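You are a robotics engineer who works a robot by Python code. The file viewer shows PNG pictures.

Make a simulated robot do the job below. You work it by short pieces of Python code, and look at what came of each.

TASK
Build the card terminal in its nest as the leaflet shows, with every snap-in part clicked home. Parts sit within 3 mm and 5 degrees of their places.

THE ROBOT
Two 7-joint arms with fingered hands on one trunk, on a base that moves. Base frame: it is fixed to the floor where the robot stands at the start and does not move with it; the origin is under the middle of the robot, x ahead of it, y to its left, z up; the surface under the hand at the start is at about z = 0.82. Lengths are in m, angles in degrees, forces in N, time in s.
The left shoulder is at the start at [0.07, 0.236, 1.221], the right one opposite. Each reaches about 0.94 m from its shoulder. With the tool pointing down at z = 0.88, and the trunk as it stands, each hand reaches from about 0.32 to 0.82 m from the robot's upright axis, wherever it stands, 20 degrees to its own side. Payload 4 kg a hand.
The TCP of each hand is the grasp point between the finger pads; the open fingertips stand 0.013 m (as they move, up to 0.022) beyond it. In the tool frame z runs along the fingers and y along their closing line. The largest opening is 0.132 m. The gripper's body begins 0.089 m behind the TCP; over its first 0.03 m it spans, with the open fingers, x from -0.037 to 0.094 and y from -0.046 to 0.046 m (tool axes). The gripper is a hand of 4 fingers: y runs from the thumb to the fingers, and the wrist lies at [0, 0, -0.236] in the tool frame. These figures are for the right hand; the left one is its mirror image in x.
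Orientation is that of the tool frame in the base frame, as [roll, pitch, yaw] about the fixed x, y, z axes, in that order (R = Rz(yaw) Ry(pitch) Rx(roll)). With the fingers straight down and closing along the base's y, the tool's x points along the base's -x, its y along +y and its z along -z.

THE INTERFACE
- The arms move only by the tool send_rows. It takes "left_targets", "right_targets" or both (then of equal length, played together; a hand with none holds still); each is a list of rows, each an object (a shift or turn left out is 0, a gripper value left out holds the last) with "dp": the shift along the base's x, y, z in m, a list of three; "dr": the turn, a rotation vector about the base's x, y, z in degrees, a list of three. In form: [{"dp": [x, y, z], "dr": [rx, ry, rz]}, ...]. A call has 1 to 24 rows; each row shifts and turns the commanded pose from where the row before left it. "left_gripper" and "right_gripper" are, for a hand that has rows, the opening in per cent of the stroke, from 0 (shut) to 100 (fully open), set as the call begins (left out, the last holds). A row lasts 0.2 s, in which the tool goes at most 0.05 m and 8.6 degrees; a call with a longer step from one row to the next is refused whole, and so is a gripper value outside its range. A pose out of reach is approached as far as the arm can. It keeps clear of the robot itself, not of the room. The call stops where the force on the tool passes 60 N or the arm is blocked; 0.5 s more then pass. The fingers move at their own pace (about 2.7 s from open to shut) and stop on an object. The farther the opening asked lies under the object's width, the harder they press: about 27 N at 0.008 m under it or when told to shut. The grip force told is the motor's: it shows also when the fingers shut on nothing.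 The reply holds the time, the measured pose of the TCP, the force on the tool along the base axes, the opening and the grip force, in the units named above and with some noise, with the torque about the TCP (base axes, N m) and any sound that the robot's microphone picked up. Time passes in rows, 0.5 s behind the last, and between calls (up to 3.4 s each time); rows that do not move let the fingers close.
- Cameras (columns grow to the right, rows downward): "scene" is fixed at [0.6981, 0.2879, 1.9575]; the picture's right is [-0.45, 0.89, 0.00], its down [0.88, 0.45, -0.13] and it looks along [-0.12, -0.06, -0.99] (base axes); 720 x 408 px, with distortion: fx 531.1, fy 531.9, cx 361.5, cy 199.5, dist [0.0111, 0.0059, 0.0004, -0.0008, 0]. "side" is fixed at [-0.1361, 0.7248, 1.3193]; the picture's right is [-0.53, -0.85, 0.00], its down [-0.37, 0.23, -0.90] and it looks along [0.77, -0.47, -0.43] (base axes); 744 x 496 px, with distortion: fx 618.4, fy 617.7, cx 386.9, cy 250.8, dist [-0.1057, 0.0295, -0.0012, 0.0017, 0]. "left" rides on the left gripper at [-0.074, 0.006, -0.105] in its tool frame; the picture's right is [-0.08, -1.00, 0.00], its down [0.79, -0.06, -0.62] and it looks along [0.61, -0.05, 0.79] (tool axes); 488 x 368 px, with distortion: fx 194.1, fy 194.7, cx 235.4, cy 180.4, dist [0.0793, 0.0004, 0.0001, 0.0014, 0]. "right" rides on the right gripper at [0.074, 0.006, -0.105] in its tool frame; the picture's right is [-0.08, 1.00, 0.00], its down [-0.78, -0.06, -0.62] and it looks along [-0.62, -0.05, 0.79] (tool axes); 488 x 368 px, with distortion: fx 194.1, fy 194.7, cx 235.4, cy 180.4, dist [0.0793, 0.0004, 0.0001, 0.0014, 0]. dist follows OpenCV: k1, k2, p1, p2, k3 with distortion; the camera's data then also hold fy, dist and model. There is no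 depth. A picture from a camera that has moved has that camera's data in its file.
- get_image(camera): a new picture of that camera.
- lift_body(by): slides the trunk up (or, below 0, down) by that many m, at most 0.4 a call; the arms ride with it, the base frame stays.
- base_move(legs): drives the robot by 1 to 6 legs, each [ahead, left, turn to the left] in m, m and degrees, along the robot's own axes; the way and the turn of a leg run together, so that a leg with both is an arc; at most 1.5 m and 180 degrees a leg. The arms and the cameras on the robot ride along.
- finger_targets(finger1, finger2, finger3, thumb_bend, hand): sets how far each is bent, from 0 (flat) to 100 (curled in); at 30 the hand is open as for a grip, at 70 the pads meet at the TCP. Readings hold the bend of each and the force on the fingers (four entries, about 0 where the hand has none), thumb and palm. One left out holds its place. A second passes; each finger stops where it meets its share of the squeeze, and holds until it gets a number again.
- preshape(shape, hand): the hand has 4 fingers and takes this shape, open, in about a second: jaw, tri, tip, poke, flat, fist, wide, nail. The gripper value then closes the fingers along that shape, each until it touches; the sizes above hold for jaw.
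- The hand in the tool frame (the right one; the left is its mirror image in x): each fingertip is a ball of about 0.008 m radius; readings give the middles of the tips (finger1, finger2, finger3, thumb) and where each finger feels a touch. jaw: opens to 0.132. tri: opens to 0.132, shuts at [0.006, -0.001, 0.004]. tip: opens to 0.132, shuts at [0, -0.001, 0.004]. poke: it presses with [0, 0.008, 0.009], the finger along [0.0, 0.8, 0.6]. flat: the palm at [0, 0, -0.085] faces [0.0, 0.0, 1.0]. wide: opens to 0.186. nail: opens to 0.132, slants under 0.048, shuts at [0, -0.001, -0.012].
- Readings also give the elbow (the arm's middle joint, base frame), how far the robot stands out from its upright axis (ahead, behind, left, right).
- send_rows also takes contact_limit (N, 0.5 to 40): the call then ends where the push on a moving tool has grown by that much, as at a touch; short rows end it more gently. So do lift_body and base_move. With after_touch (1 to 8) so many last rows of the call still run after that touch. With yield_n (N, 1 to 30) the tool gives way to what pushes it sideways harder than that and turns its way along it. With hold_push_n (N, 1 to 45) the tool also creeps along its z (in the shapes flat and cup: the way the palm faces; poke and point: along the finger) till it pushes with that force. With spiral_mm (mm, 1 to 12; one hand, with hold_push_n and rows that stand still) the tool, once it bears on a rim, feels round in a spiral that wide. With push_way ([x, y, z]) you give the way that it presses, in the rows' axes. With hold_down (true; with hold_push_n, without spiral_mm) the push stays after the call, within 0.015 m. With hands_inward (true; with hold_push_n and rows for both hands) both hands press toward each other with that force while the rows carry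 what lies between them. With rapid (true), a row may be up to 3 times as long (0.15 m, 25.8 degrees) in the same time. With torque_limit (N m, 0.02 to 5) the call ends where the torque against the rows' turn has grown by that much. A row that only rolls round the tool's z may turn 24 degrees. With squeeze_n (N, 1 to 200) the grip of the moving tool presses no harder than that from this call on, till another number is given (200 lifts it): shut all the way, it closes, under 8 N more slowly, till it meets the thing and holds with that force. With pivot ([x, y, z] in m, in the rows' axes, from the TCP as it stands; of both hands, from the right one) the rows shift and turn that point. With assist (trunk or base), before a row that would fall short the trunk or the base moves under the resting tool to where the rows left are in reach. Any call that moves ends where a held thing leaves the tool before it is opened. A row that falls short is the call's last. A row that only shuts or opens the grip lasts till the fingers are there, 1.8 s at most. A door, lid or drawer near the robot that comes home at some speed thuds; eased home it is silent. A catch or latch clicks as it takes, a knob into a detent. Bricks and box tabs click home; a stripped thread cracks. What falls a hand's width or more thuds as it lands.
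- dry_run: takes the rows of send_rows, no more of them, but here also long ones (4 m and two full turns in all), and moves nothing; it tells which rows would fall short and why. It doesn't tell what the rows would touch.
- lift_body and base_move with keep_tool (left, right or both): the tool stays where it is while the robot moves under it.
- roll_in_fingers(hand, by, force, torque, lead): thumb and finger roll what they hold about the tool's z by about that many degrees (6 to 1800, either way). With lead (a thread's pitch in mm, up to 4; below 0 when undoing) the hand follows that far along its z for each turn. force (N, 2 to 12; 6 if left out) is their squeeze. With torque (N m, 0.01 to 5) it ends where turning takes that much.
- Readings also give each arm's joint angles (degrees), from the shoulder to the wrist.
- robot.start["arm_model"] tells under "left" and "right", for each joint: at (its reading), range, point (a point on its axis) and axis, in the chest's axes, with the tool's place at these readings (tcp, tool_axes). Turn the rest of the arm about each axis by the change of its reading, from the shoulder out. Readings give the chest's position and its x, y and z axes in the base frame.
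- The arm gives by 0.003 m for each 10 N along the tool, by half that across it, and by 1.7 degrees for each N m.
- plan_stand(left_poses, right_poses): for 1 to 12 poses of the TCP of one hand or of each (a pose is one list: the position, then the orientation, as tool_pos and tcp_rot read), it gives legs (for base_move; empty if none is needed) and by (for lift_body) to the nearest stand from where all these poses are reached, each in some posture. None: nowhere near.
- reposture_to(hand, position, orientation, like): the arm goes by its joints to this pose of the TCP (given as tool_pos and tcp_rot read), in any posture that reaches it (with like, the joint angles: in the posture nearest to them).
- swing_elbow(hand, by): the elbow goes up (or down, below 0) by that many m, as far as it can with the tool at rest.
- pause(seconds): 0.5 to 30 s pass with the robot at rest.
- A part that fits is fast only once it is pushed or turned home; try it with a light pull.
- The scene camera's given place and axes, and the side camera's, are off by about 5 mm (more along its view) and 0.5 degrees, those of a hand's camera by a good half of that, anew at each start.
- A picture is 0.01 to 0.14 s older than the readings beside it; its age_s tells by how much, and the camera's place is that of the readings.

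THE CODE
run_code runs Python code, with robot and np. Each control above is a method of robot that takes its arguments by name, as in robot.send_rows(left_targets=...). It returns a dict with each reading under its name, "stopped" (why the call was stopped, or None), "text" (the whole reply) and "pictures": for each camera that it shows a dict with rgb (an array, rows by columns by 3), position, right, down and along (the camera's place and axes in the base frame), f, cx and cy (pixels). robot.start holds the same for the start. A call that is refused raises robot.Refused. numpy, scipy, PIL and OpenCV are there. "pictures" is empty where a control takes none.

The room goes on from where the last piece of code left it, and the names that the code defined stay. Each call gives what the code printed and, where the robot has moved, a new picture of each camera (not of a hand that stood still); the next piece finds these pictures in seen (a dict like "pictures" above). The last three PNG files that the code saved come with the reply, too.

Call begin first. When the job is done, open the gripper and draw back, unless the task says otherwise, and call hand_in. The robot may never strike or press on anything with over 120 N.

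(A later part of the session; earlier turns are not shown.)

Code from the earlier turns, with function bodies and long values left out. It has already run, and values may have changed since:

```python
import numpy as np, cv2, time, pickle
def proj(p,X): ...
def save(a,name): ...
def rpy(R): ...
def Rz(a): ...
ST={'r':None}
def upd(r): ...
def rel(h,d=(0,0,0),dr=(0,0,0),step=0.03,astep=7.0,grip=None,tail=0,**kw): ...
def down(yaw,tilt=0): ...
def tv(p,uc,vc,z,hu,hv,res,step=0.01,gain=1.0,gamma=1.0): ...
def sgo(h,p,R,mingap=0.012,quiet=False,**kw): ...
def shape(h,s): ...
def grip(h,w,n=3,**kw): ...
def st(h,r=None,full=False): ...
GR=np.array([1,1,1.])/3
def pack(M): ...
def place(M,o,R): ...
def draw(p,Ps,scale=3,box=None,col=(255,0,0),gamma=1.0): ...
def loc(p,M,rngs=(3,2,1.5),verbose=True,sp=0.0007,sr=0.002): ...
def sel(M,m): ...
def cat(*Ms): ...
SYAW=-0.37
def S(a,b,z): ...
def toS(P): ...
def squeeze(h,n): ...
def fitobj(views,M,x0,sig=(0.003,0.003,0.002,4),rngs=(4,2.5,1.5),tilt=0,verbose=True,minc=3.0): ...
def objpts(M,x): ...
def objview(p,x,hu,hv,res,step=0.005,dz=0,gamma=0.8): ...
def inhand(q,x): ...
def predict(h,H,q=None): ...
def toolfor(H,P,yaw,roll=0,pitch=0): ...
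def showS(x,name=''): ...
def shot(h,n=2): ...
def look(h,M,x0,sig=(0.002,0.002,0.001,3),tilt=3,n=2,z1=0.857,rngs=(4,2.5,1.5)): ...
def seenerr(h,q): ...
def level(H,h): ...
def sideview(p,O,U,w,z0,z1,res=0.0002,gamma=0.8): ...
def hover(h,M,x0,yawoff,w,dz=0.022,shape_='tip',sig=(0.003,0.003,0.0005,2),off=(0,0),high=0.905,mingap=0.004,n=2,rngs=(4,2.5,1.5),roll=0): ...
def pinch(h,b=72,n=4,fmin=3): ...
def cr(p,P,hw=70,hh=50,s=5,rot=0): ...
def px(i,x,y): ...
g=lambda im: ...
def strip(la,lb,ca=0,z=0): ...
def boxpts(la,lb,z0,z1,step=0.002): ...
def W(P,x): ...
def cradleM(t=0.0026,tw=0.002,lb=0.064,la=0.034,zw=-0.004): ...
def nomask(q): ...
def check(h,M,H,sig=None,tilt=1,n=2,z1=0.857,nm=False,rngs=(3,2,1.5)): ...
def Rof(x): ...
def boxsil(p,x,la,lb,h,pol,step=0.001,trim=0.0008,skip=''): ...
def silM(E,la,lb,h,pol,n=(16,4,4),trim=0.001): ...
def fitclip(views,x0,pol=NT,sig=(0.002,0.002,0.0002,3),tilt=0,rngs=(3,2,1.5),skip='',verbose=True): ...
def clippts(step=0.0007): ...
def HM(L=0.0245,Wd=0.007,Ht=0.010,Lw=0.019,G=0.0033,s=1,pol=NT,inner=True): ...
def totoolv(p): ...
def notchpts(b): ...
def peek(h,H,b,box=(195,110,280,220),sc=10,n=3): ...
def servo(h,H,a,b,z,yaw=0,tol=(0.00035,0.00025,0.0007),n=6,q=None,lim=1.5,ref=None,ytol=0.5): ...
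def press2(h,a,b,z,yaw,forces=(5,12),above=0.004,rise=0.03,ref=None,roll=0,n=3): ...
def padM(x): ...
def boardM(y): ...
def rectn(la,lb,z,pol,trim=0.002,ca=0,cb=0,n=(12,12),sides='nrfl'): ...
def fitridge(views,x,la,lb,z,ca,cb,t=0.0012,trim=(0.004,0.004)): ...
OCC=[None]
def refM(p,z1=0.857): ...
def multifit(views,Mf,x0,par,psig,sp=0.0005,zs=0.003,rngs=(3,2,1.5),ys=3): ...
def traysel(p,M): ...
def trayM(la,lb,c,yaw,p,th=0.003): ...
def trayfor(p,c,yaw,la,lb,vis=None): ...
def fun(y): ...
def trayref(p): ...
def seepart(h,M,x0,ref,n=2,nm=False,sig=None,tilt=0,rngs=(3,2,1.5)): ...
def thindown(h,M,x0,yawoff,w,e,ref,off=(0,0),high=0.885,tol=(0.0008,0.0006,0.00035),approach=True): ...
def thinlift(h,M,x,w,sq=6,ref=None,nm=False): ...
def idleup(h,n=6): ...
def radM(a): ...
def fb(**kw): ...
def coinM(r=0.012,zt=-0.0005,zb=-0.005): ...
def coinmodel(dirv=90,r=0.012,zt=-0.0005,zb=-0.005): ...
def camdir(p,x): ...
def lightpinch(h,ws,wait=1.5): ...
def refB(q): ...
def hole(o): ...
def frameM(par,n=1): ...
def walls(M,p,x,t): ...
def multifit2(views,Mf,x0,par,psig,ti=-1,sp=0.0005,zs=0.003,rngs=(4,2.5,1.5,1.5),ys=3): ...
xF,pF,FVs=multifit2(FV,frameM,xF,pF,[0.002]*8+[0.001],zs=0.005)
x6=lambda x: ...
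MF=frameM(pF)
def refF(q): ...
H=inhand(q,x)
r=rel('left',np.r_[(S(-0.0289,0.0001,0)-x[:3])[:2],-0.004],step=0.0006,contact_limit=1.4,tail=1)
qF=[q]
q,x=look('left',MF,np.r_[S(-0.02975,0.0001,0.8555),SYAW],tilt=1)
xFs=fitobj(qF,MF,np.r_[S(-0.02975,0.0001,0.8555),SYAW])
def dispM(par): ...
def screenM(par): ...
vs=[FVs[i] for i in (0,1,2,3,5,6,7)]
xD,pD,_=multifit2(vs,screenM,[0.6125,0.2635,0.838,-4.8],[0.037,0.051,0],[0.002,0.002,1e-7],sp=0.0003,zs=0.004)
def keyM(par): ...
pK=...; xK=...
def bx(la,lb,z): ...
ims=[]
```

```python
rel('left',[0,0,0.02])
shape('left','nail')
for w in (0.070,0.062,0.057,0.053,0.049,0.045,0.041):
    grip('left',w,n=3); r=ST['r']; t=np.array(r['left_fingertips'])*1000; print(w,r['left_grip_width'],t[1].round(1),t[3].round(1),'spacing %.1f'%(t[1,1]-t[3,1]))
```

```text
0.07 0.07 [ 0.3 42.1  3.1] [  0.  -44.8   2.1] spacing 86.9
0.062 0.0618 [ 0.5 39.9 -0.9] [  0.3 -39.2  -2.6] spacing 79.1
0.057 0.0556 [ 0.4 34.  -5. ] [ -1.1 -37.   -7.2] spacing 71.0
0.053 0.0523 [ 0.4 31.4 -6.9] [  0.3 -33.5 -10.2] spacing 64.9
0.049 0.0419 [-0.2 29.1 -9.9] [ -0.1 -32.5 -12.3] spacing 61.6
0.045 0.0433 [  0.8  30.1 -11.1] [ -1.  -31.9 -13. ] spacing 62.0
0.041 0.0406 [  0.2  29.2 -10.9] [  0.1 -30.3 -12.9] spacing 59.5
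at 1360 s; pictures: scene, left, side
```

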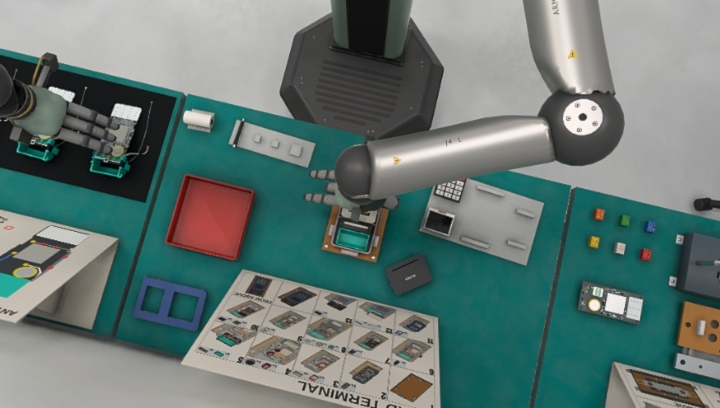

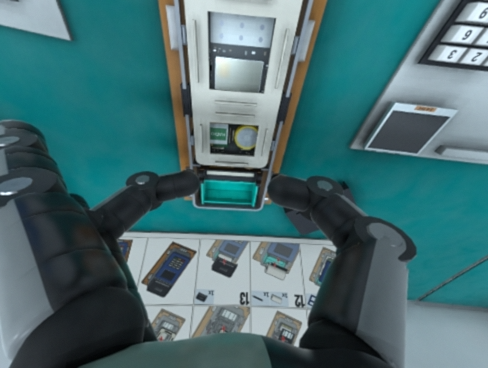

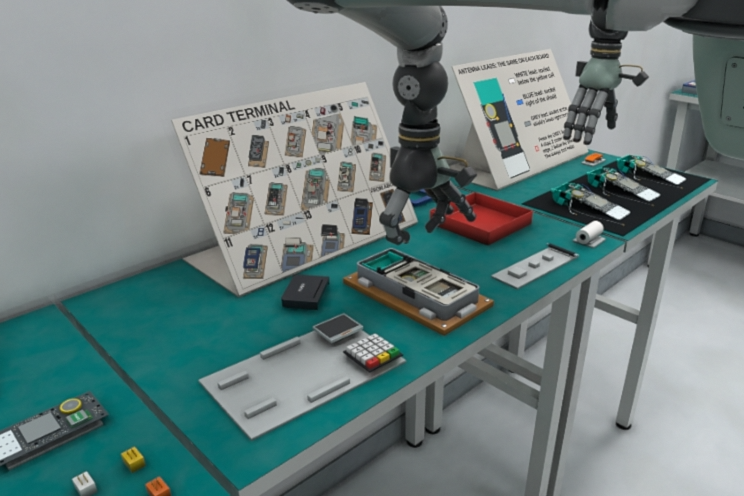

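```python
pK=np.array([0.0106,0.0175,0.00833,0.01484,0]); MK=keyM(pK)
def refK(q): return place(MK,xK[:3],Rz(xK[3]))
grip('left',0.056,n=3); st('left',full=True)
R=down(xK[3]-90)
sgo('left',[xK[0],xK[1],0.90],R,astep=8,quiet=True,step=0.025); sgo('left',[xK[0],xK[1],0.850],R,step=0.012,quiet=True)
grip('left',0.0525,n=3); st('left',full=True)
q,x=seepart('left',MK,xK,refK,rngs=(2,1.5))
save(draw(q,np.vstack([objpts(MK,x),W(bx(0.0507,0.0498,-0.005),x)]),scale=7,box=(150,105,330,235),gamma=0.7),'a.png')
```

```text
L t 1360.8 uvz [612.6  94.6 919.4] rpy [-179.8    0.2   -0.2] F [-0.1 -0.3  0.8] w 0.055 g 0.0  
   q [91.1, 26.8, -107.9, 100.7, -72.9, -2.3, 73.4] ff [0.1, 0.0, 0.0, 0.0, 0.0, 0.1] tips [[-22.5, 102.3, -12.4], [0.0, 35.7, -6.4], [22.4, 101.4, -10.9], [0.1, -37.2, -7.1]] T [0.02, -0.05, -0.02]
L t 1366.6 uvz [531.1 269.9 851.1] rpy [179.7   0.3 -94.9] F [-0.6 -0.5  0.3] w 0.0513 g 0.1  
   q [91.6, 53.6, -124.5, 114.5, -59.1, -12.3, -37.6] ff [0.1, 0.0, 0.0, 0.0, 0.1, 0.0] tips [[-22.7, 96.4, -6.7], [1.0, 32.8, -7.5], [22.5, 101.9, -12.7], [0.3, -35.1, -10.7]] T [0.0, 0.03, -0.02]
   part [531.65 269.64 842.53] yaw -5.05 in tool [ 0.23 -0.8   8.32] read-seen [0.2 0.1 0.2]
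at 1367 s; pictures: scene, left, side, a.png
```

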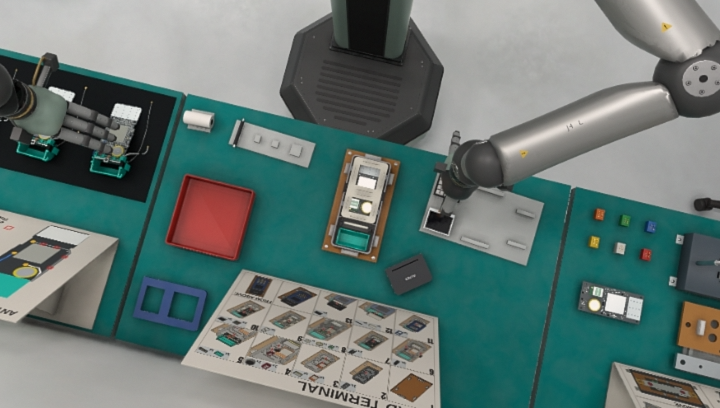

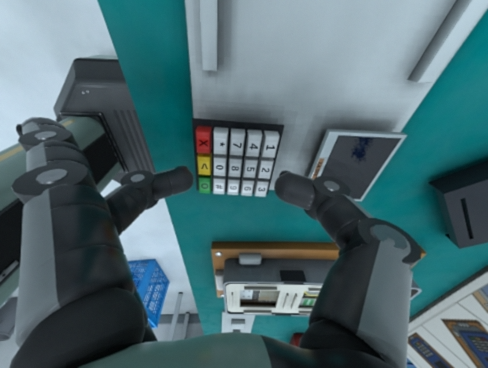

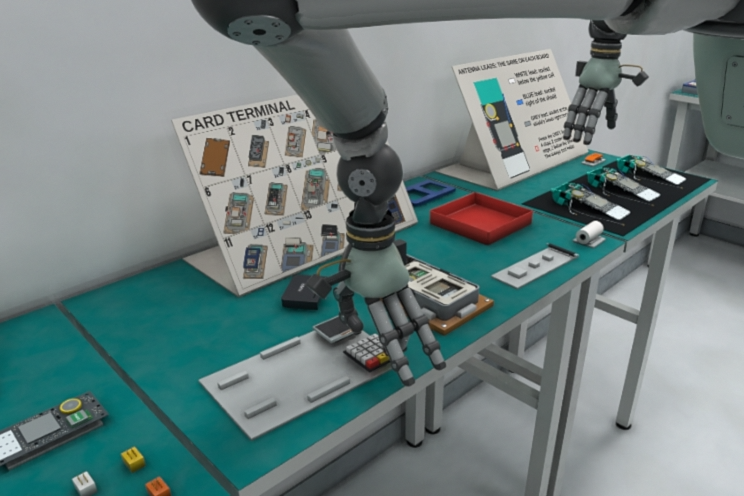

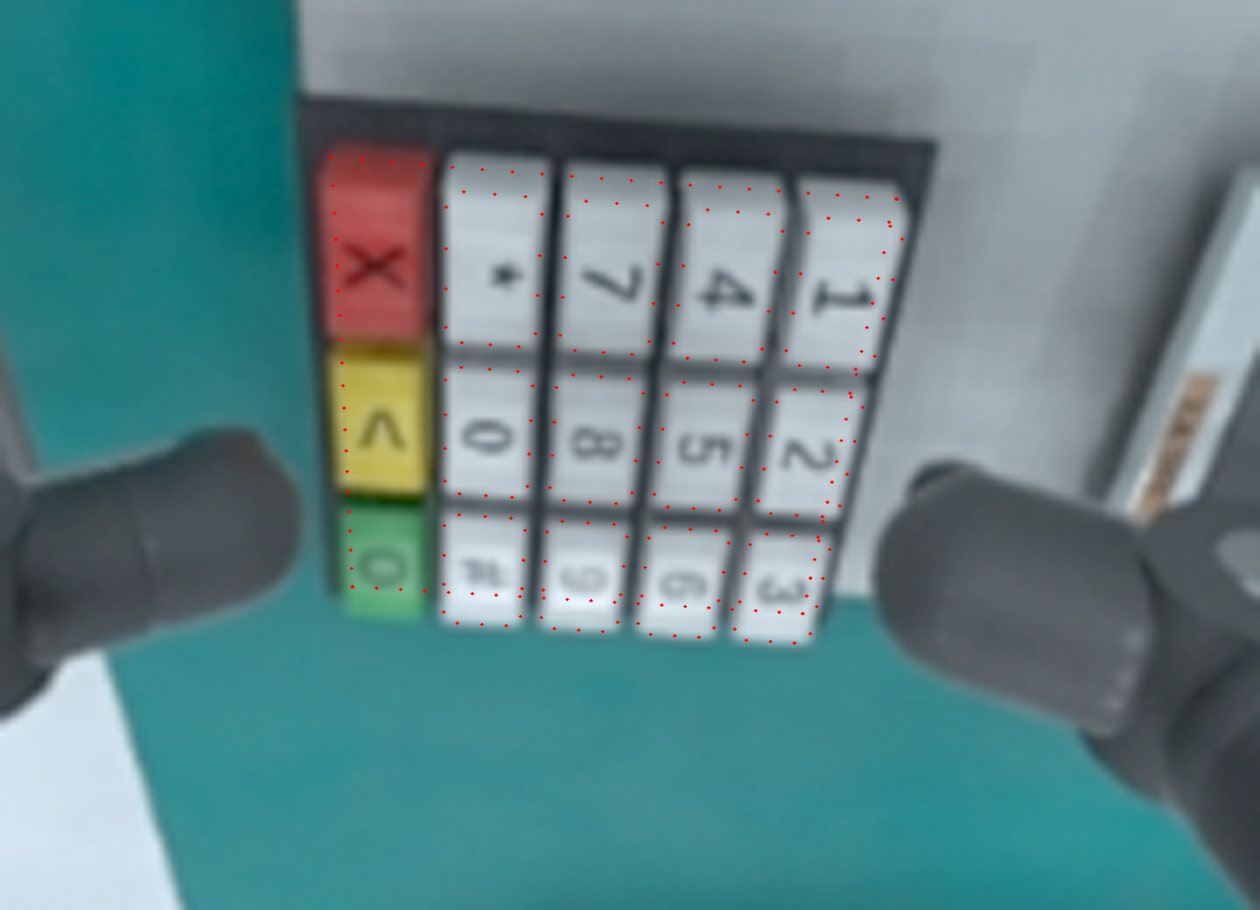

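```python
q,x=thindown('left',MK,xK,-90,0.05,0.0030,refK,off=(0,-0.0006),approach=False,tol=(0.0008,0.0007,0.0005))
st('left',full=True)
grip('left',0.0415,n=4); st('left',full=True); print(ST['r'].get('left_touch'),ST['r']['left_bend'])
q0,x=seepart('left',MK,x,refK,rngs=(2,1.5)); H=inhand(q0,x)
save(draw(q0,objpts(MK,x),scale=7,box=(150,115,330,245),gamma=0.7),'a.png')
```

```text
part [531.65 269.64 842.53] yaw -5.06 in tool [ 0.24 -0.8   8.34] read-seen [0.2 0.1 0.2]
   part [531.64 269.64 842.53] yaw -5.01 in tool [-0.56 -1.28 -6.17] read-seen [-1.  -0.5  0.3]
L t 1368.6 uvz [529.3 268.7 836.7] rpy [179.5   0.3 -94.9] F [ 0.2 -0.1 -0.8] w 0.0516 g 0.0  
   q [89.6, 52.8, -124.8, 112.9, -57.5, -13.2, -38.4] ff [0.0, 0.0, 0.1, 0.0, 0.0, 0.0] tips [[-22.7, 96.4, -6.7], [-0.1, 34.2, -8.0], [22.7, 103.0, -12.5], [0.0, -36.5, -9.6]] T [0.01, 0.03, -0.01]
L t 1370.1 uvz [530.7 268.5 837. ] rpy [179.7   0.3 -94.8] F [ 0.1 -0.2  2.5] w 0.042 g 5.4  
   q [89.7, 52.8, -124.7, 112.9, -57.5, -13.1, -38.4] ff [0.0, 4.9, 0.0, 0.1, 4.8, 0.0] tips [[-22.9, 98.3, -8.1], [0.1, 28.7, -11.1], [22.7, 95.7, -6.3], [0.2, -31.5, -11.6]] T [0.0, 0.0, -0.01]
[None, [0.0003, 0.0253, -0.0037], None, [0.0, -0.0263, -0.0032]] [6.0, 61.0, 9.0, 42.0]
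   part [531.64 269.62 842.52] yaw -5.03 in tool [-0.81 -0.44 -5.54] read-seen [-0.4 -0.4  0. ]
at 1370 s; pictures: scene, left, side, a.png
```

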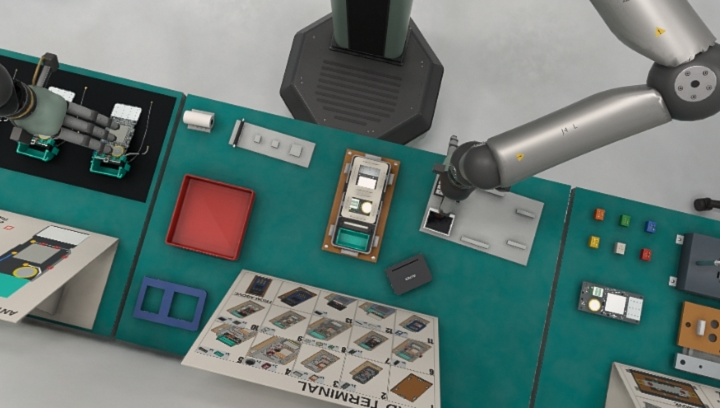

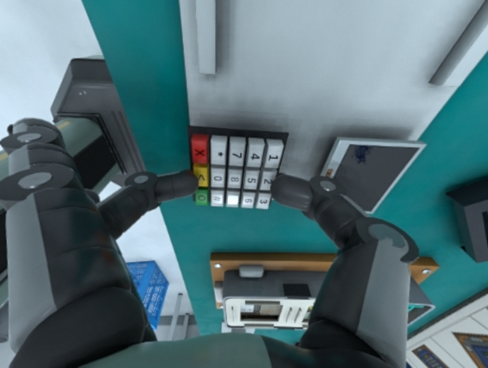

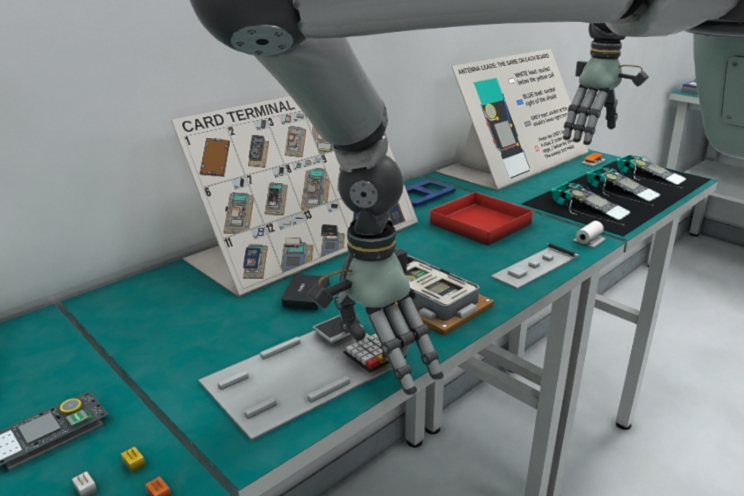

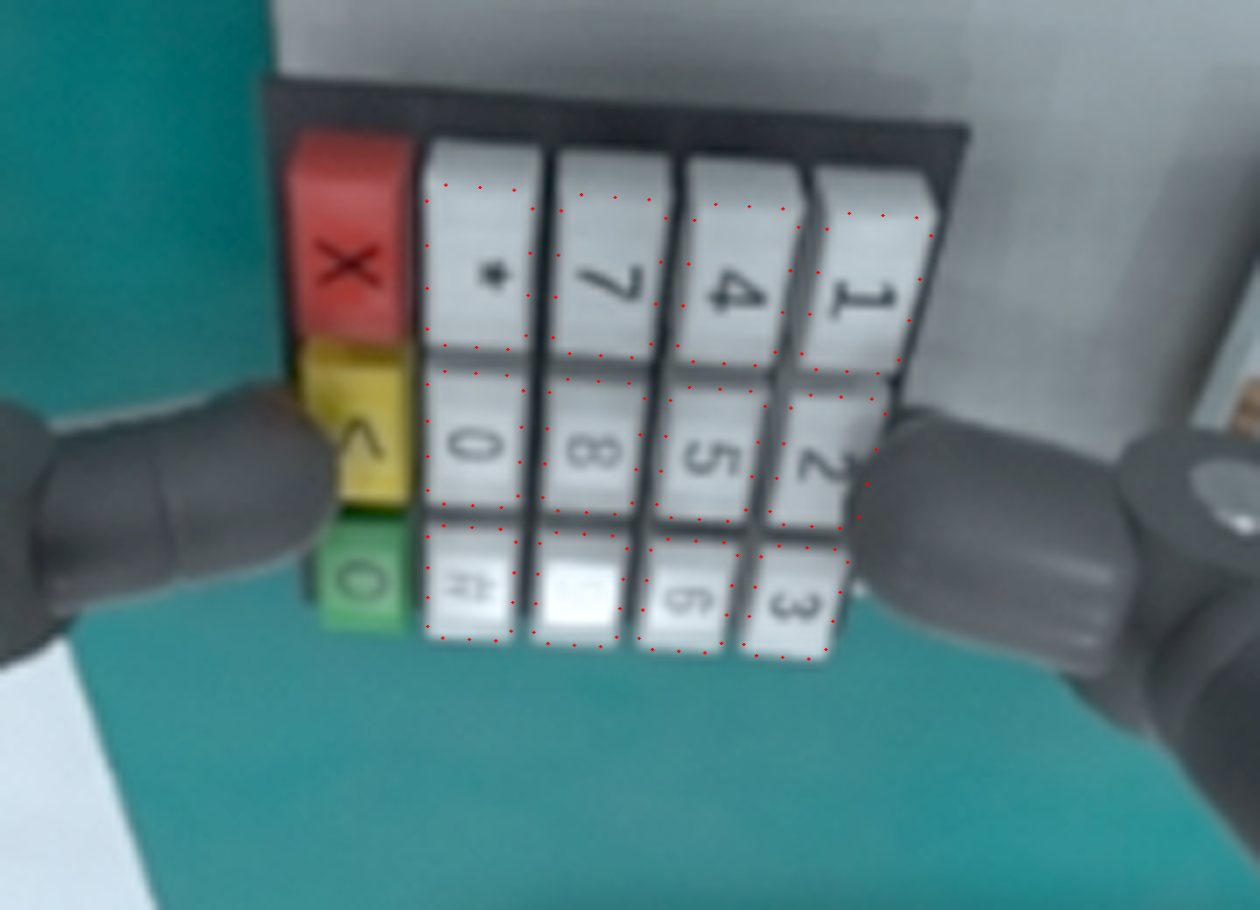

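```python
rel('left',[0,0,0.006],step=0.001); st('left',full=True); print(ST['r'].get('left_touch'))
q=shot('left',2); x=fitobj([q],MK,predict('left',H,q),sig=(0.002,0.002,0.001,2),tilt=2,rngs=(2,1.5)); print(inhand(q,x)[0]*1000,H[0]*1000)
save(draw(q,objpts(MK,predict('left',H,q)),scale=7,box=(150,115,330,245),gamma=0.7),'a.png')
```

```text
L t 1371.8 uvz [531.2 268.8 842.4] rpy [179.7   0.2 -94.8] F [ 0.1 -0.2 -1.3] w 0.042 g 1.5  
   q [90.4, 53.3, -124.5, 113.5, -58.3, -12.8, -38.2] ff [0.1, 2.3, 0.0, 0.1, 2.0, 0.1] tips [[-22.6, 93.2, -5.8], [0.2, 29.8, -10.9], [22.2, 94.7, -5.2], [0.2, -31.5, -11.6]] T [-0.02, 0.0, -0.01]
[None, [0.0002, 0.0256, -0.0046], None, [0.0003, -0.0249, -0.0037]]
  fit n 159 inl 0.99 med 0.16
  obj mm [531.89 270.62 848.36] yaw,roll,pitch [-5.04  0.24  0.4 ] sd [0.06 0.27 0.36] [0.2  0.42 0.51]
[-0.8599 -0.232  -5.3814] [-0.8106 -0.4407 -5.5403]
at 1372 s; pictures: scene, left, side, a.png
```

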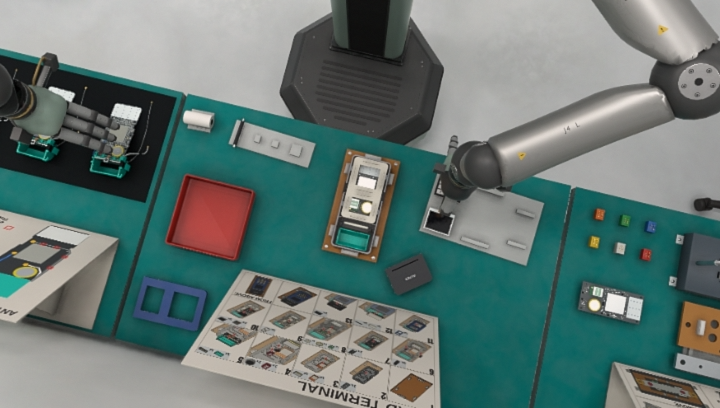

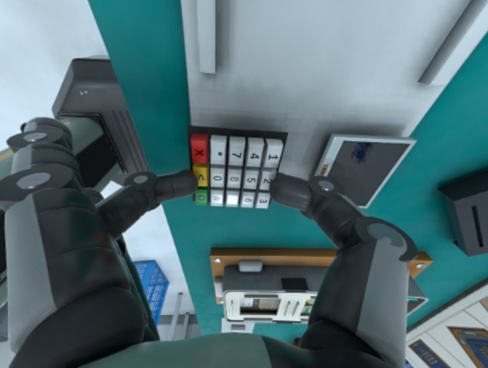

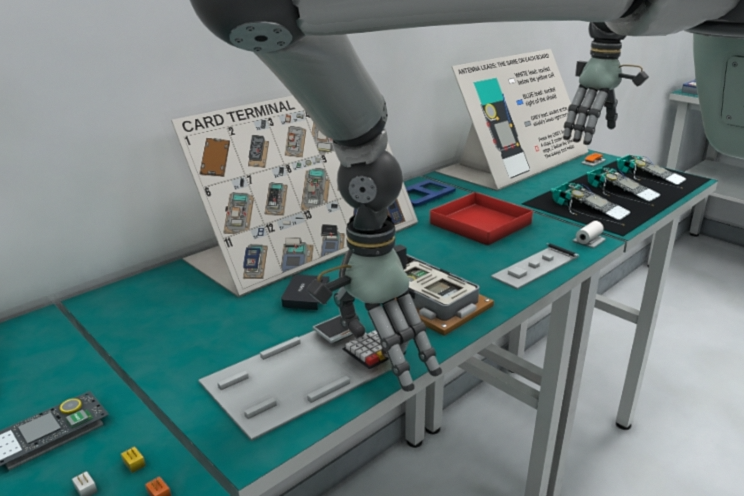

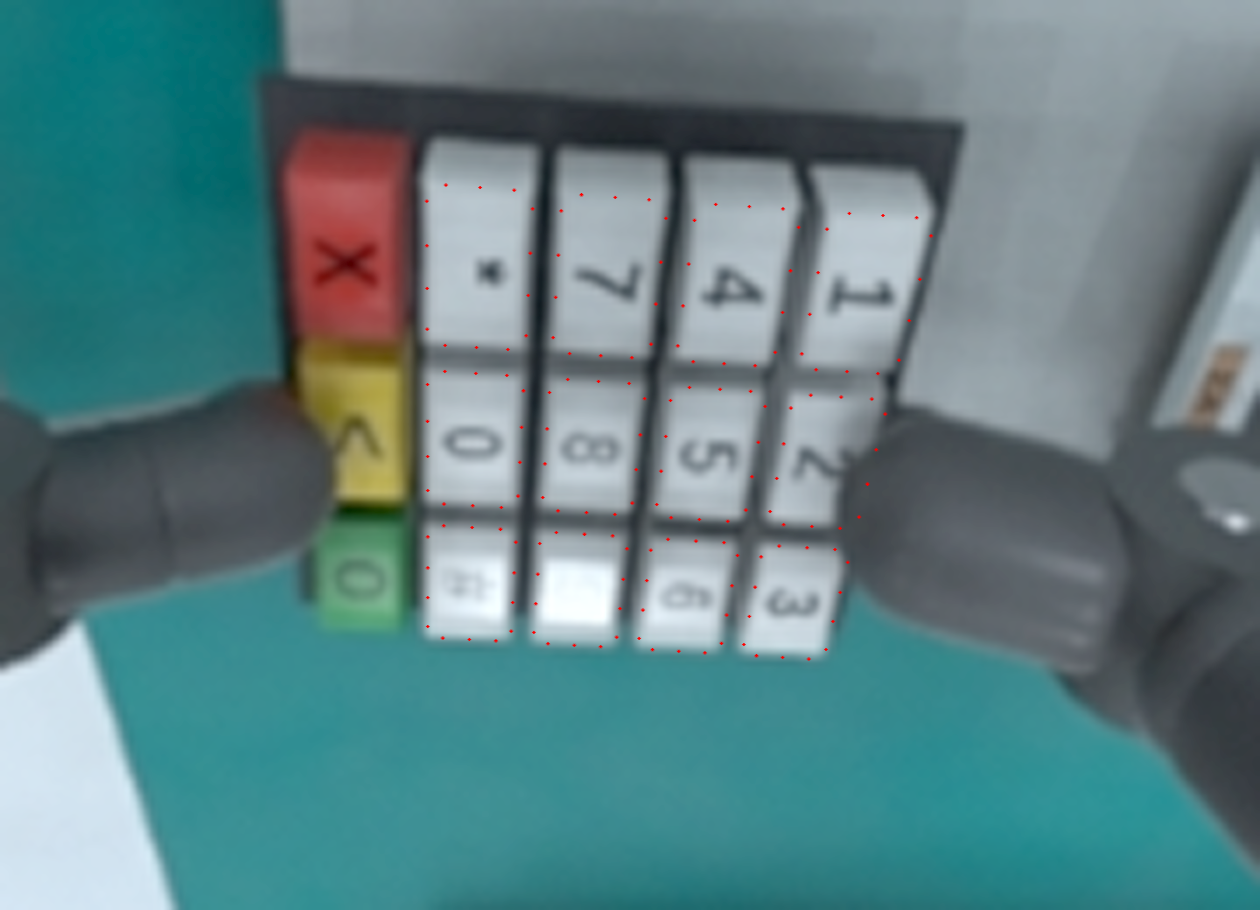

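```python
grip('left',0.0375,n=4,squeeze_n=5); upd(robot.pause(seconds=1.0)); st('left',full=True); print(ST['r'].get('left_touch'))
q=shot('left',2); x=fitobj([q],MK,predict('left',H,q),sig=(0.002,0.002,0.0005,2),tilt=2,rngs=(3,2,1.5)); H=inhand(q,x); print(H[0]*1000)
ff=ST['r']['left_finger forces']
if ff[1]>2 and ff[4]>2 and abs(x[4])<2 and abs(x[5])<2:
    rel('left',[0,0,0.010],step=0.003); rel('left',[0,0,0.027],step=0.006)
    p,R=toolfor(H,S(-0.0578,0.0001,0.886),SYAW+0.15,0,0); print(rpy(R))
    sgo('left',p,R,step=0.012,astep=3,quiet=True); st('left',full=True)
    sgo('left',p-[0,0,0.012],R,step=0.004,astep=3,quiet=True); st('left')
    OCC[0]=('left',H,0.058,0.058,-0.0104,0.0)
    def refFr(q):
        M=place(sel(MF,MF[0][:,0]>0.012),xFs[:3],Rz(xFs[3])); return cat(refM(q),M)
    q=shot('left',2); q=loc(q,refFr(q)); x=fitobj([q],MK,predict('left',H,q),sig=(0.002,0.002,0.0005,2),tilt=1,rngs=(3,2,1.5)); showS(x,'keypad'); print(inhand(q,x)[0]*1000)
    save(draw(q,np.vstack([objpts(MK,x),refFr(q)[0]]),scale=4,box=(110,70,450,250),gamma=0.8),'a.png')
```

```text
L t 1373.8 uvz [531.1 268.8 842.2] rpy [179.7   0.2 -94.8] F [ 0.2 -0.3  0. ] w 0.0412 g 5.2  
   q [90.4, 53.3, -124.5, 113.5, -58.3, -12.8, -38.2] ff [0.1, 4.7, 0.1, 0.0, 4.6, 0.0] tips [[-23.1, 82.6, 1.0], [0.3, 29.8, -11.6], [23.2, 90.3, -2.3], [0.2, -31.5, -11.6]] T [0.01, 0.02, 0.0]
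[None, [0.0003, 0.0253, -0.0025], None, [0.0005, -0.0263, -0.0029]]
  fit n 162 inl 0.97 med 0.14
  obj mm [531.99 270.7  848.03] yaw,roll,pitch [-5.01  0.21  0.48] sd [0.05 0.23 0.3 ] [0.2 0.4 0.5]
[-0.9336 -0.4428 -5.2127]
[-179.8009    0.0364  -90.0414]
L t 1379.8 uvz [555.5  91.7 880.1] rpy [-179.9   -0.2  -90.3] F [ 1.2 -0.3  0.6] w 0.0412 g 5.0  
   q [89.7, 27.4, -114.1, 110.0, -66.9, -8.6, -9.2] ff [0.0, 4.7, 0.1, 0.1, 4.6, 0.0] tips [[-23.1, 82.6, 1.0], [0.3, 29.8, -11.6], [23.2, 90.3, -2.3], [0.2, -31.5, -11.6]] T [0.01, -0.01, 0.01]
L t 1380.8 uvz [557.9  96.6 868.4] rpy [-179.8    0.2  -89.9] F [ 0.4 -0.6  0.1] w 0.0412 g 4.6  
  fit n 261 inl 0.92 med 0.17
  loc mm [-1.04  0.55 -0.22] deg [-0.05 -0.06 -0.03] sd [0.11 0.09 0.16]
  fit n 159 inl 0.94 med 0.16
  obj mm [557.4   98.11 873.7 ] yaw,roll,pitch [-0.11  0.01  0.06] sd [0.06 0.23 0.3 ] [0.2  0.45 0.49]
keypad in shell frame mm [-56.82   2.64 873.7 ] yaw 0.26 roll 0.0 pitch 0.1
[-0.9172 -0.4963 -5.1692]
at 1381 s; pictures: scene, left, side, a.png
```

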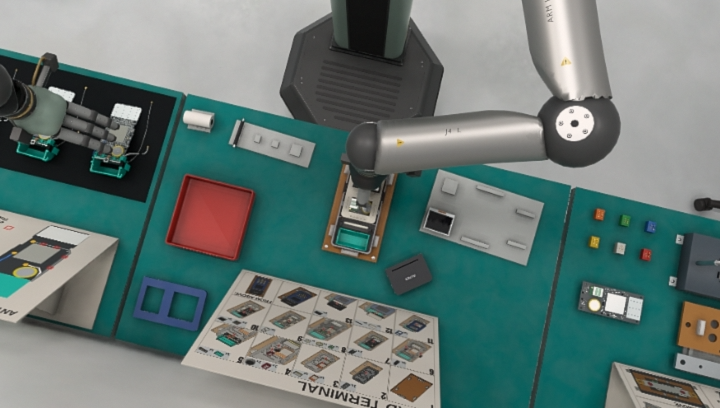

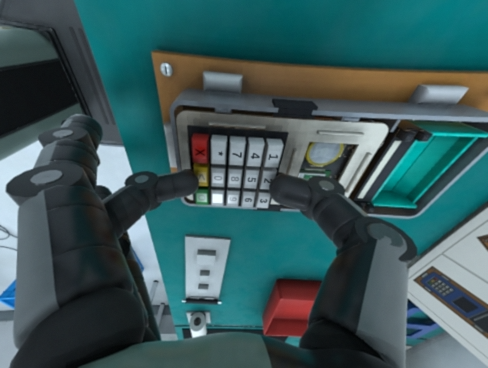

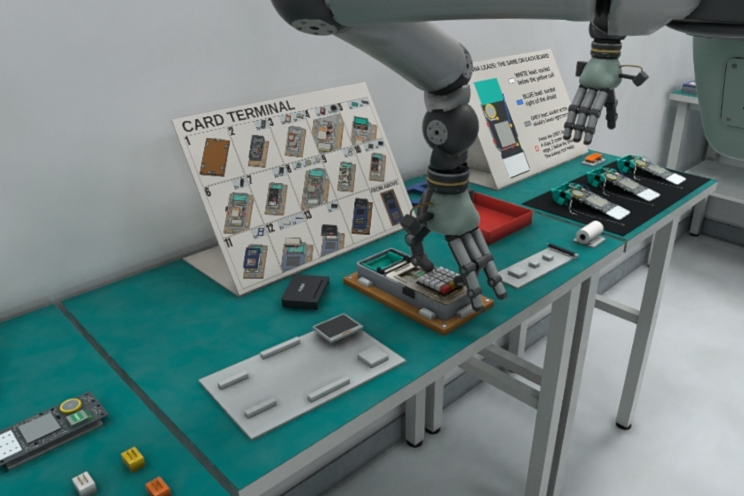

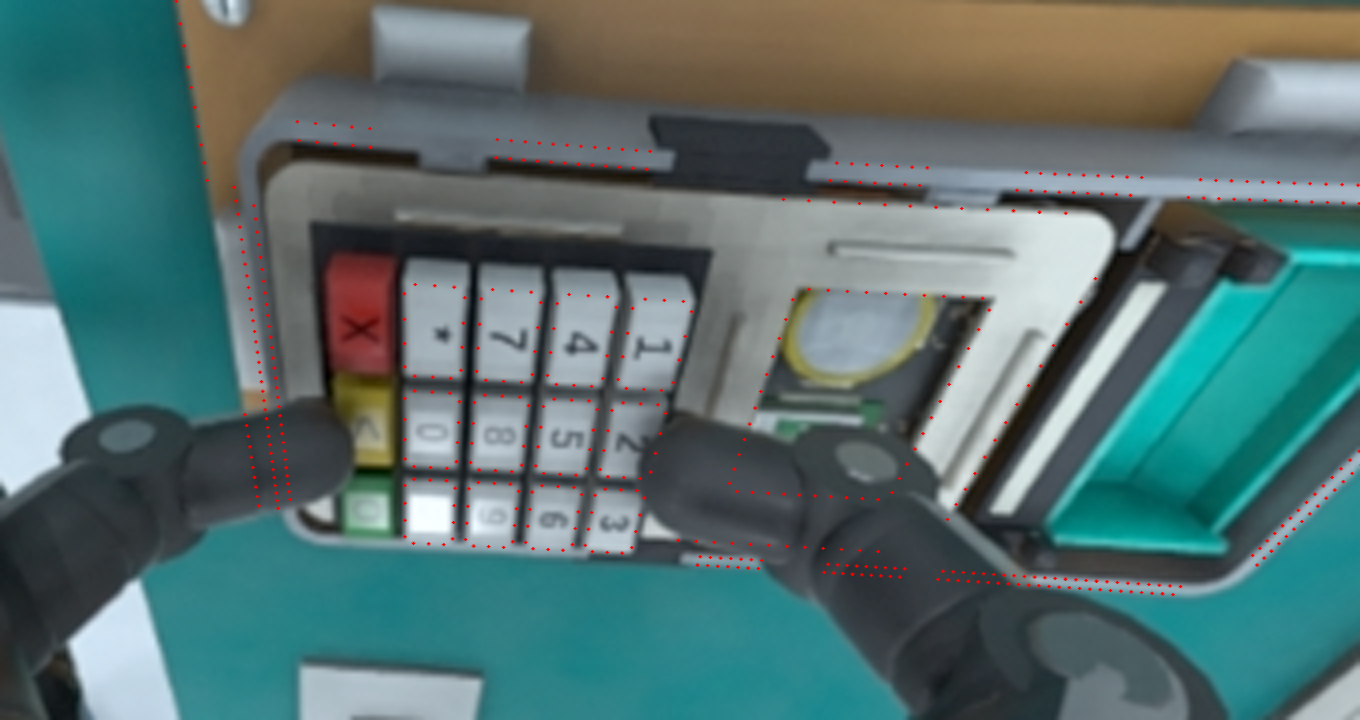

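```python
H=inhand(q,x); OCC[0]=('left',H,0.058,0.058,-0.0104,0.0)
def seat(h,H,a,b,z0,z1,ref,yaw=0.15,lim=1.5,q=None):
    q,x=servo(h,H,a,b,z0,yaw=yaw,ref=ref,lim=1.3,q=q,tol=(0.0003,0.0003,0.0008))
    r=rel(h,S(a,b,z1)-x[:3],step=0.0006,contact_limit=lim,tail=1); st(h,full=True); print(r.get(h+'_touch'))
    q=shot(h,2); q=loc(q,ref(q),verbose=False); x=predict(h,H,q); showS(x,'pred')
    return q,x
q,x=seat('left',H,-0.0578,0.0001,0.8690,0.8645,refFr,q=q)
x=fitobj([q],MK,x,sig=(0.002,0.002,0.0005,2),tilt=1,rngs=(3,2,1.5),verbose=False); showS(x,'keypad')
save(draw(q,np.vstack([objpts(MK,x)]),scale=6,box=(140,80,360,230),gamma=0.7),'a.png')
```

```text
err mm [0.98 2.54 4.7 ] dyaw -0.11 read-seen [ 1.  -0.6 -0.1]
  err mm [-0.68 -0.1   0.39] dyaw -0.07 read-seen [-0.  -1.3  0.3]
  err mm [ 0.28  0.02 -0.25] dyaw -0.09 read-seen [-0.2 -0.1  0.5]
L t 1384.7 uvz [554.8  94.7 861. ] rpy [-179.8    0.3  -90. ] F [1.  0.7 1.4] w 0.0411 g 5.2 STOP: stopped in row 9 (left hand): the force on the tool changed by as much as was asked; the comman 
   q [87.5, 26.6, -115.1, 108.0, -65.6, -10.5, -10.2] ff [0.0, 5.0, 0.0, 0.1, 5.3, 0.0] tips [[-23.1, 82.6, 1.0], [0.3, 29.8, -11.6], [23.2, 90.3, -2.3], [0.0, -31.1, -11.0]] T [0.0, 0.01, -0.03]
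[None, [0.0005, 0.0245, -0.0025], None, [-0.0003, -0.0256, -0.0021]]
pred in shell frame mm [-58.39  -0.21 865.95] yaw 0.17 roll 0.0 pitch 0.1
keypad in shell frame mm [-58.24  -0.2  865.99] yaw 0.08 roll -0.5 pitch 0.1
at 1385 s; pictures: scene, left, side, a.png
```

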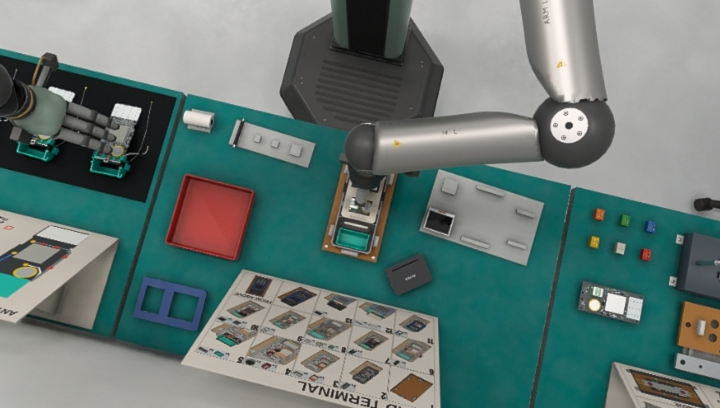

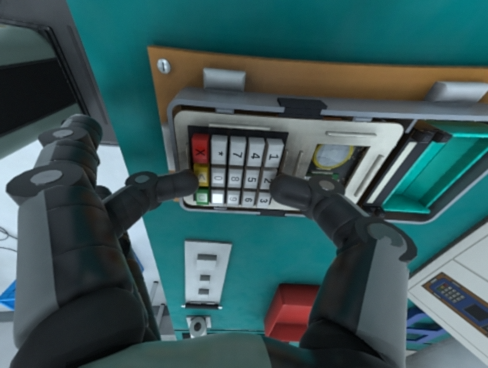

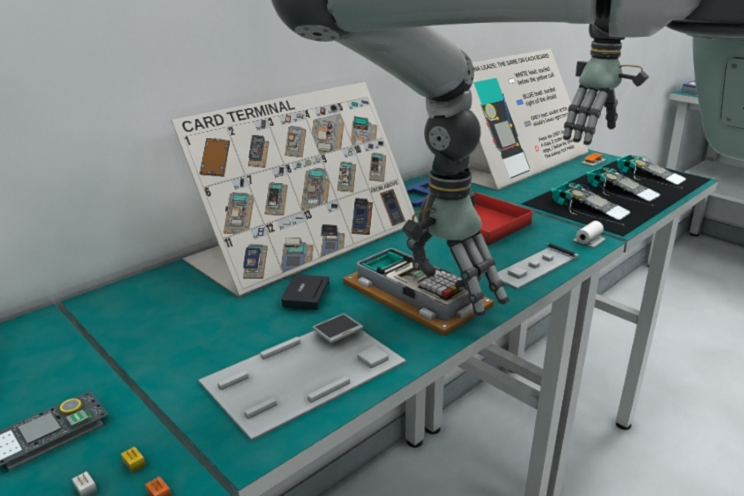

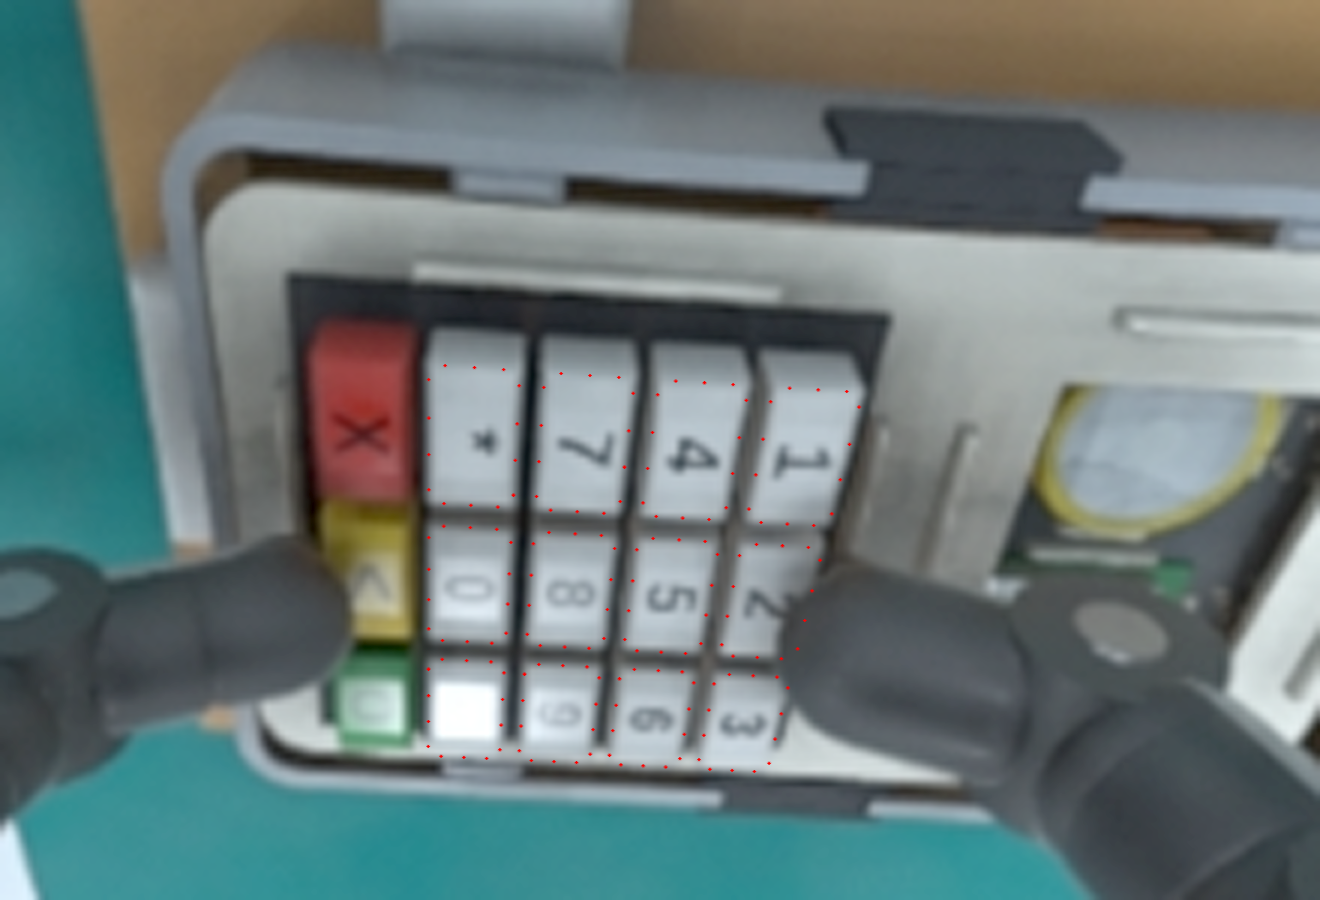

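```python
r=rel('left',[0.0003,0.0002,-0.005],step=0.0006,contact_limit=6,tail=1); st('left',full=True); print(r.get('left_touch'))
q=shot('left',2); q=loc(q,refFr(q),verbose=False)
x=fitobj([q],MK,x,sig=(0.002,0.002,0.0005,2),tilt=1,rngs=(3,2,1.5),verbose=False); showS(x,'keypad')
```

```text
L t 1386.4 uvz [554.6  94.5 860.9] rpy [-179.8    0.3  -90. ] F [ 0.7 -0.1  0.1] w 0.0412 g 4.9 STOP: stopped in row 6 (left hand): the force on the tool changed by as much as was asked; the comman 
   q [87.5, 26.6, -115.1, 108.0, -65.6, -10.6, -10.1] ff [0.0, 4.9, 0.1, 0.0, 5.3, 0.1] tips [[-23.1, 82.6, 1.0], [0.3, 29.8, -11.6], [23.2, 90.3, -2.3], [-0.1, -30.8, -12.1]] T [-0.01, -0.04, -0.01]
[None, [0.0018, 0.0257, -0.0041], None, [-0.0017, -0.0258, -0.0025]]
keypad in shell frame mm [-58.19  -0.25 865.94] yaw 0.07 roll -0.6 pitch 0.2
at 1386 s; pictures: scene, side
```

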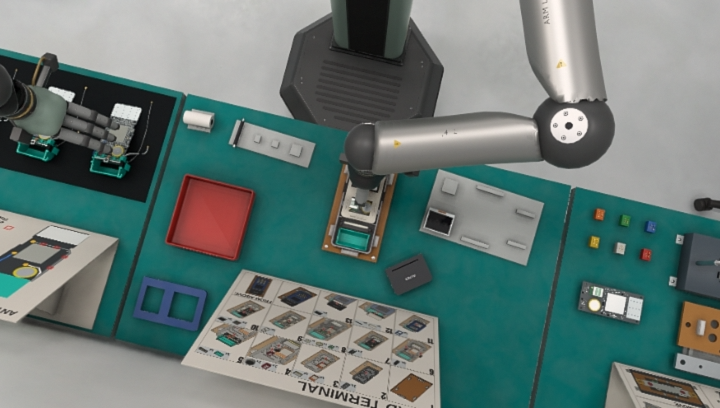

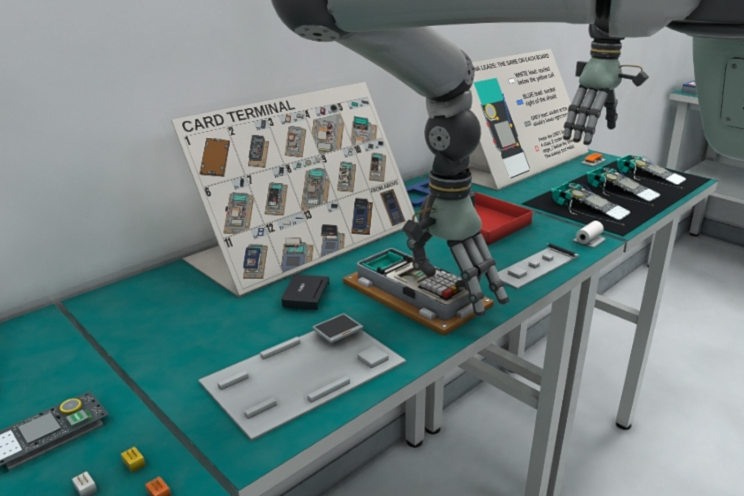

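```python
grip('left',0.052,n=4); st('left',full=True); squeeze('left',200)
rel('left',[0,0,0.010],step=0.002); OCC[0]=None; rel('left',[0,0,0.035],step=0.01)
shape('left','poke'); upd(robot.pause(seconds=1.5))
OCC[0]=None
def refFr(q):
    M=place(sel(MF,MF[0][:,0]>0.012),xFs[:3],Rz(xFs[3])); R0=refM(q); return cat(sel(R0,~((toS(R0[0])[:,0]<-0.02)&(toS(R0[0])[:,1]<-0.03))) if False else R0,M)
hd=press2('left',-0.058,0.0,0.8659,-90,forces=(8,14,20),ref=refFr)
q=shot('left',2); q=loc(q,refFr(q),verbose=False)
x=fitobj([q],MK,np.r_[S(-0.058,0,0.8659),SYAW],sig=(0.002,0.002,0.0005,2),tilt=1,rngs=(3,2,1.5),verbose=False); showS(x,'keypad')
save(draw(q,np.vstack([objpts(MK,x)]),scale=6,box=(140,60,360,210),gamma=0.7),'a.png')
```

```text
L t 1388.2 uvz [554.6  94.3 860.9] rpy [-179.8    0.3  -90. ] F [ 0.5 -0.7  0.3] w 0.0518 g 0.0  
   q [87.4, 26.6, -115.1, 108.0, -65.6, -10.6, -10.1] ff [0.0, 0.1, 0.1, 0.0, 0.1, 0.0] tips [[-22.1, 102.9, -11.9], [0.0, 33.7, -8.4], [23.1, 100.9, -11.7], [-0.1, -36.1, -10.0]] T [0.0, 0.02, 0.0]
  over, err [-0.4 -0.3  0.6]
L t 1397.9 uvz [557.1  93.6 879.5] rpy [179.9  -0.2 -90. ] F [-0.1 -0.5  2.3] w 0.0 g 0.2 STOP: stopped in row 9 (left hand): the force on the tool changed by as much as was asked; the comman 
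L t 1400.2 uvz [556.3  93.7 880. ] rpy [179.9  -0.2 -90. ] F [-1.   0.9  6.1] w 0.0 g 0.1 STOP: stopped in row 9 (left hand): the force on the tool changed by as much as was asked; the comman 
L t 1403.1 uvz [557.5  93.1 879.8] rpy [180.   -0.3 -89.9] F [-1.9 -0.3 10.2] w 0.0 g 0.1 STOP: stopped in row 11 (left hand): the force on the tool changed by as much as was asked; the comma 
   thumb low point (seen) [-56.   -1.4 866.9] touch [None, None, None, [-0.002, 0.0022, 0.0157]] heard []
keypad in shell frame mm [-57.7   -0.19 865.88] yaw 0.01 roll 0.2 pitch -0.1
at 1405 s; pictures: scene, left, side, a.png
```

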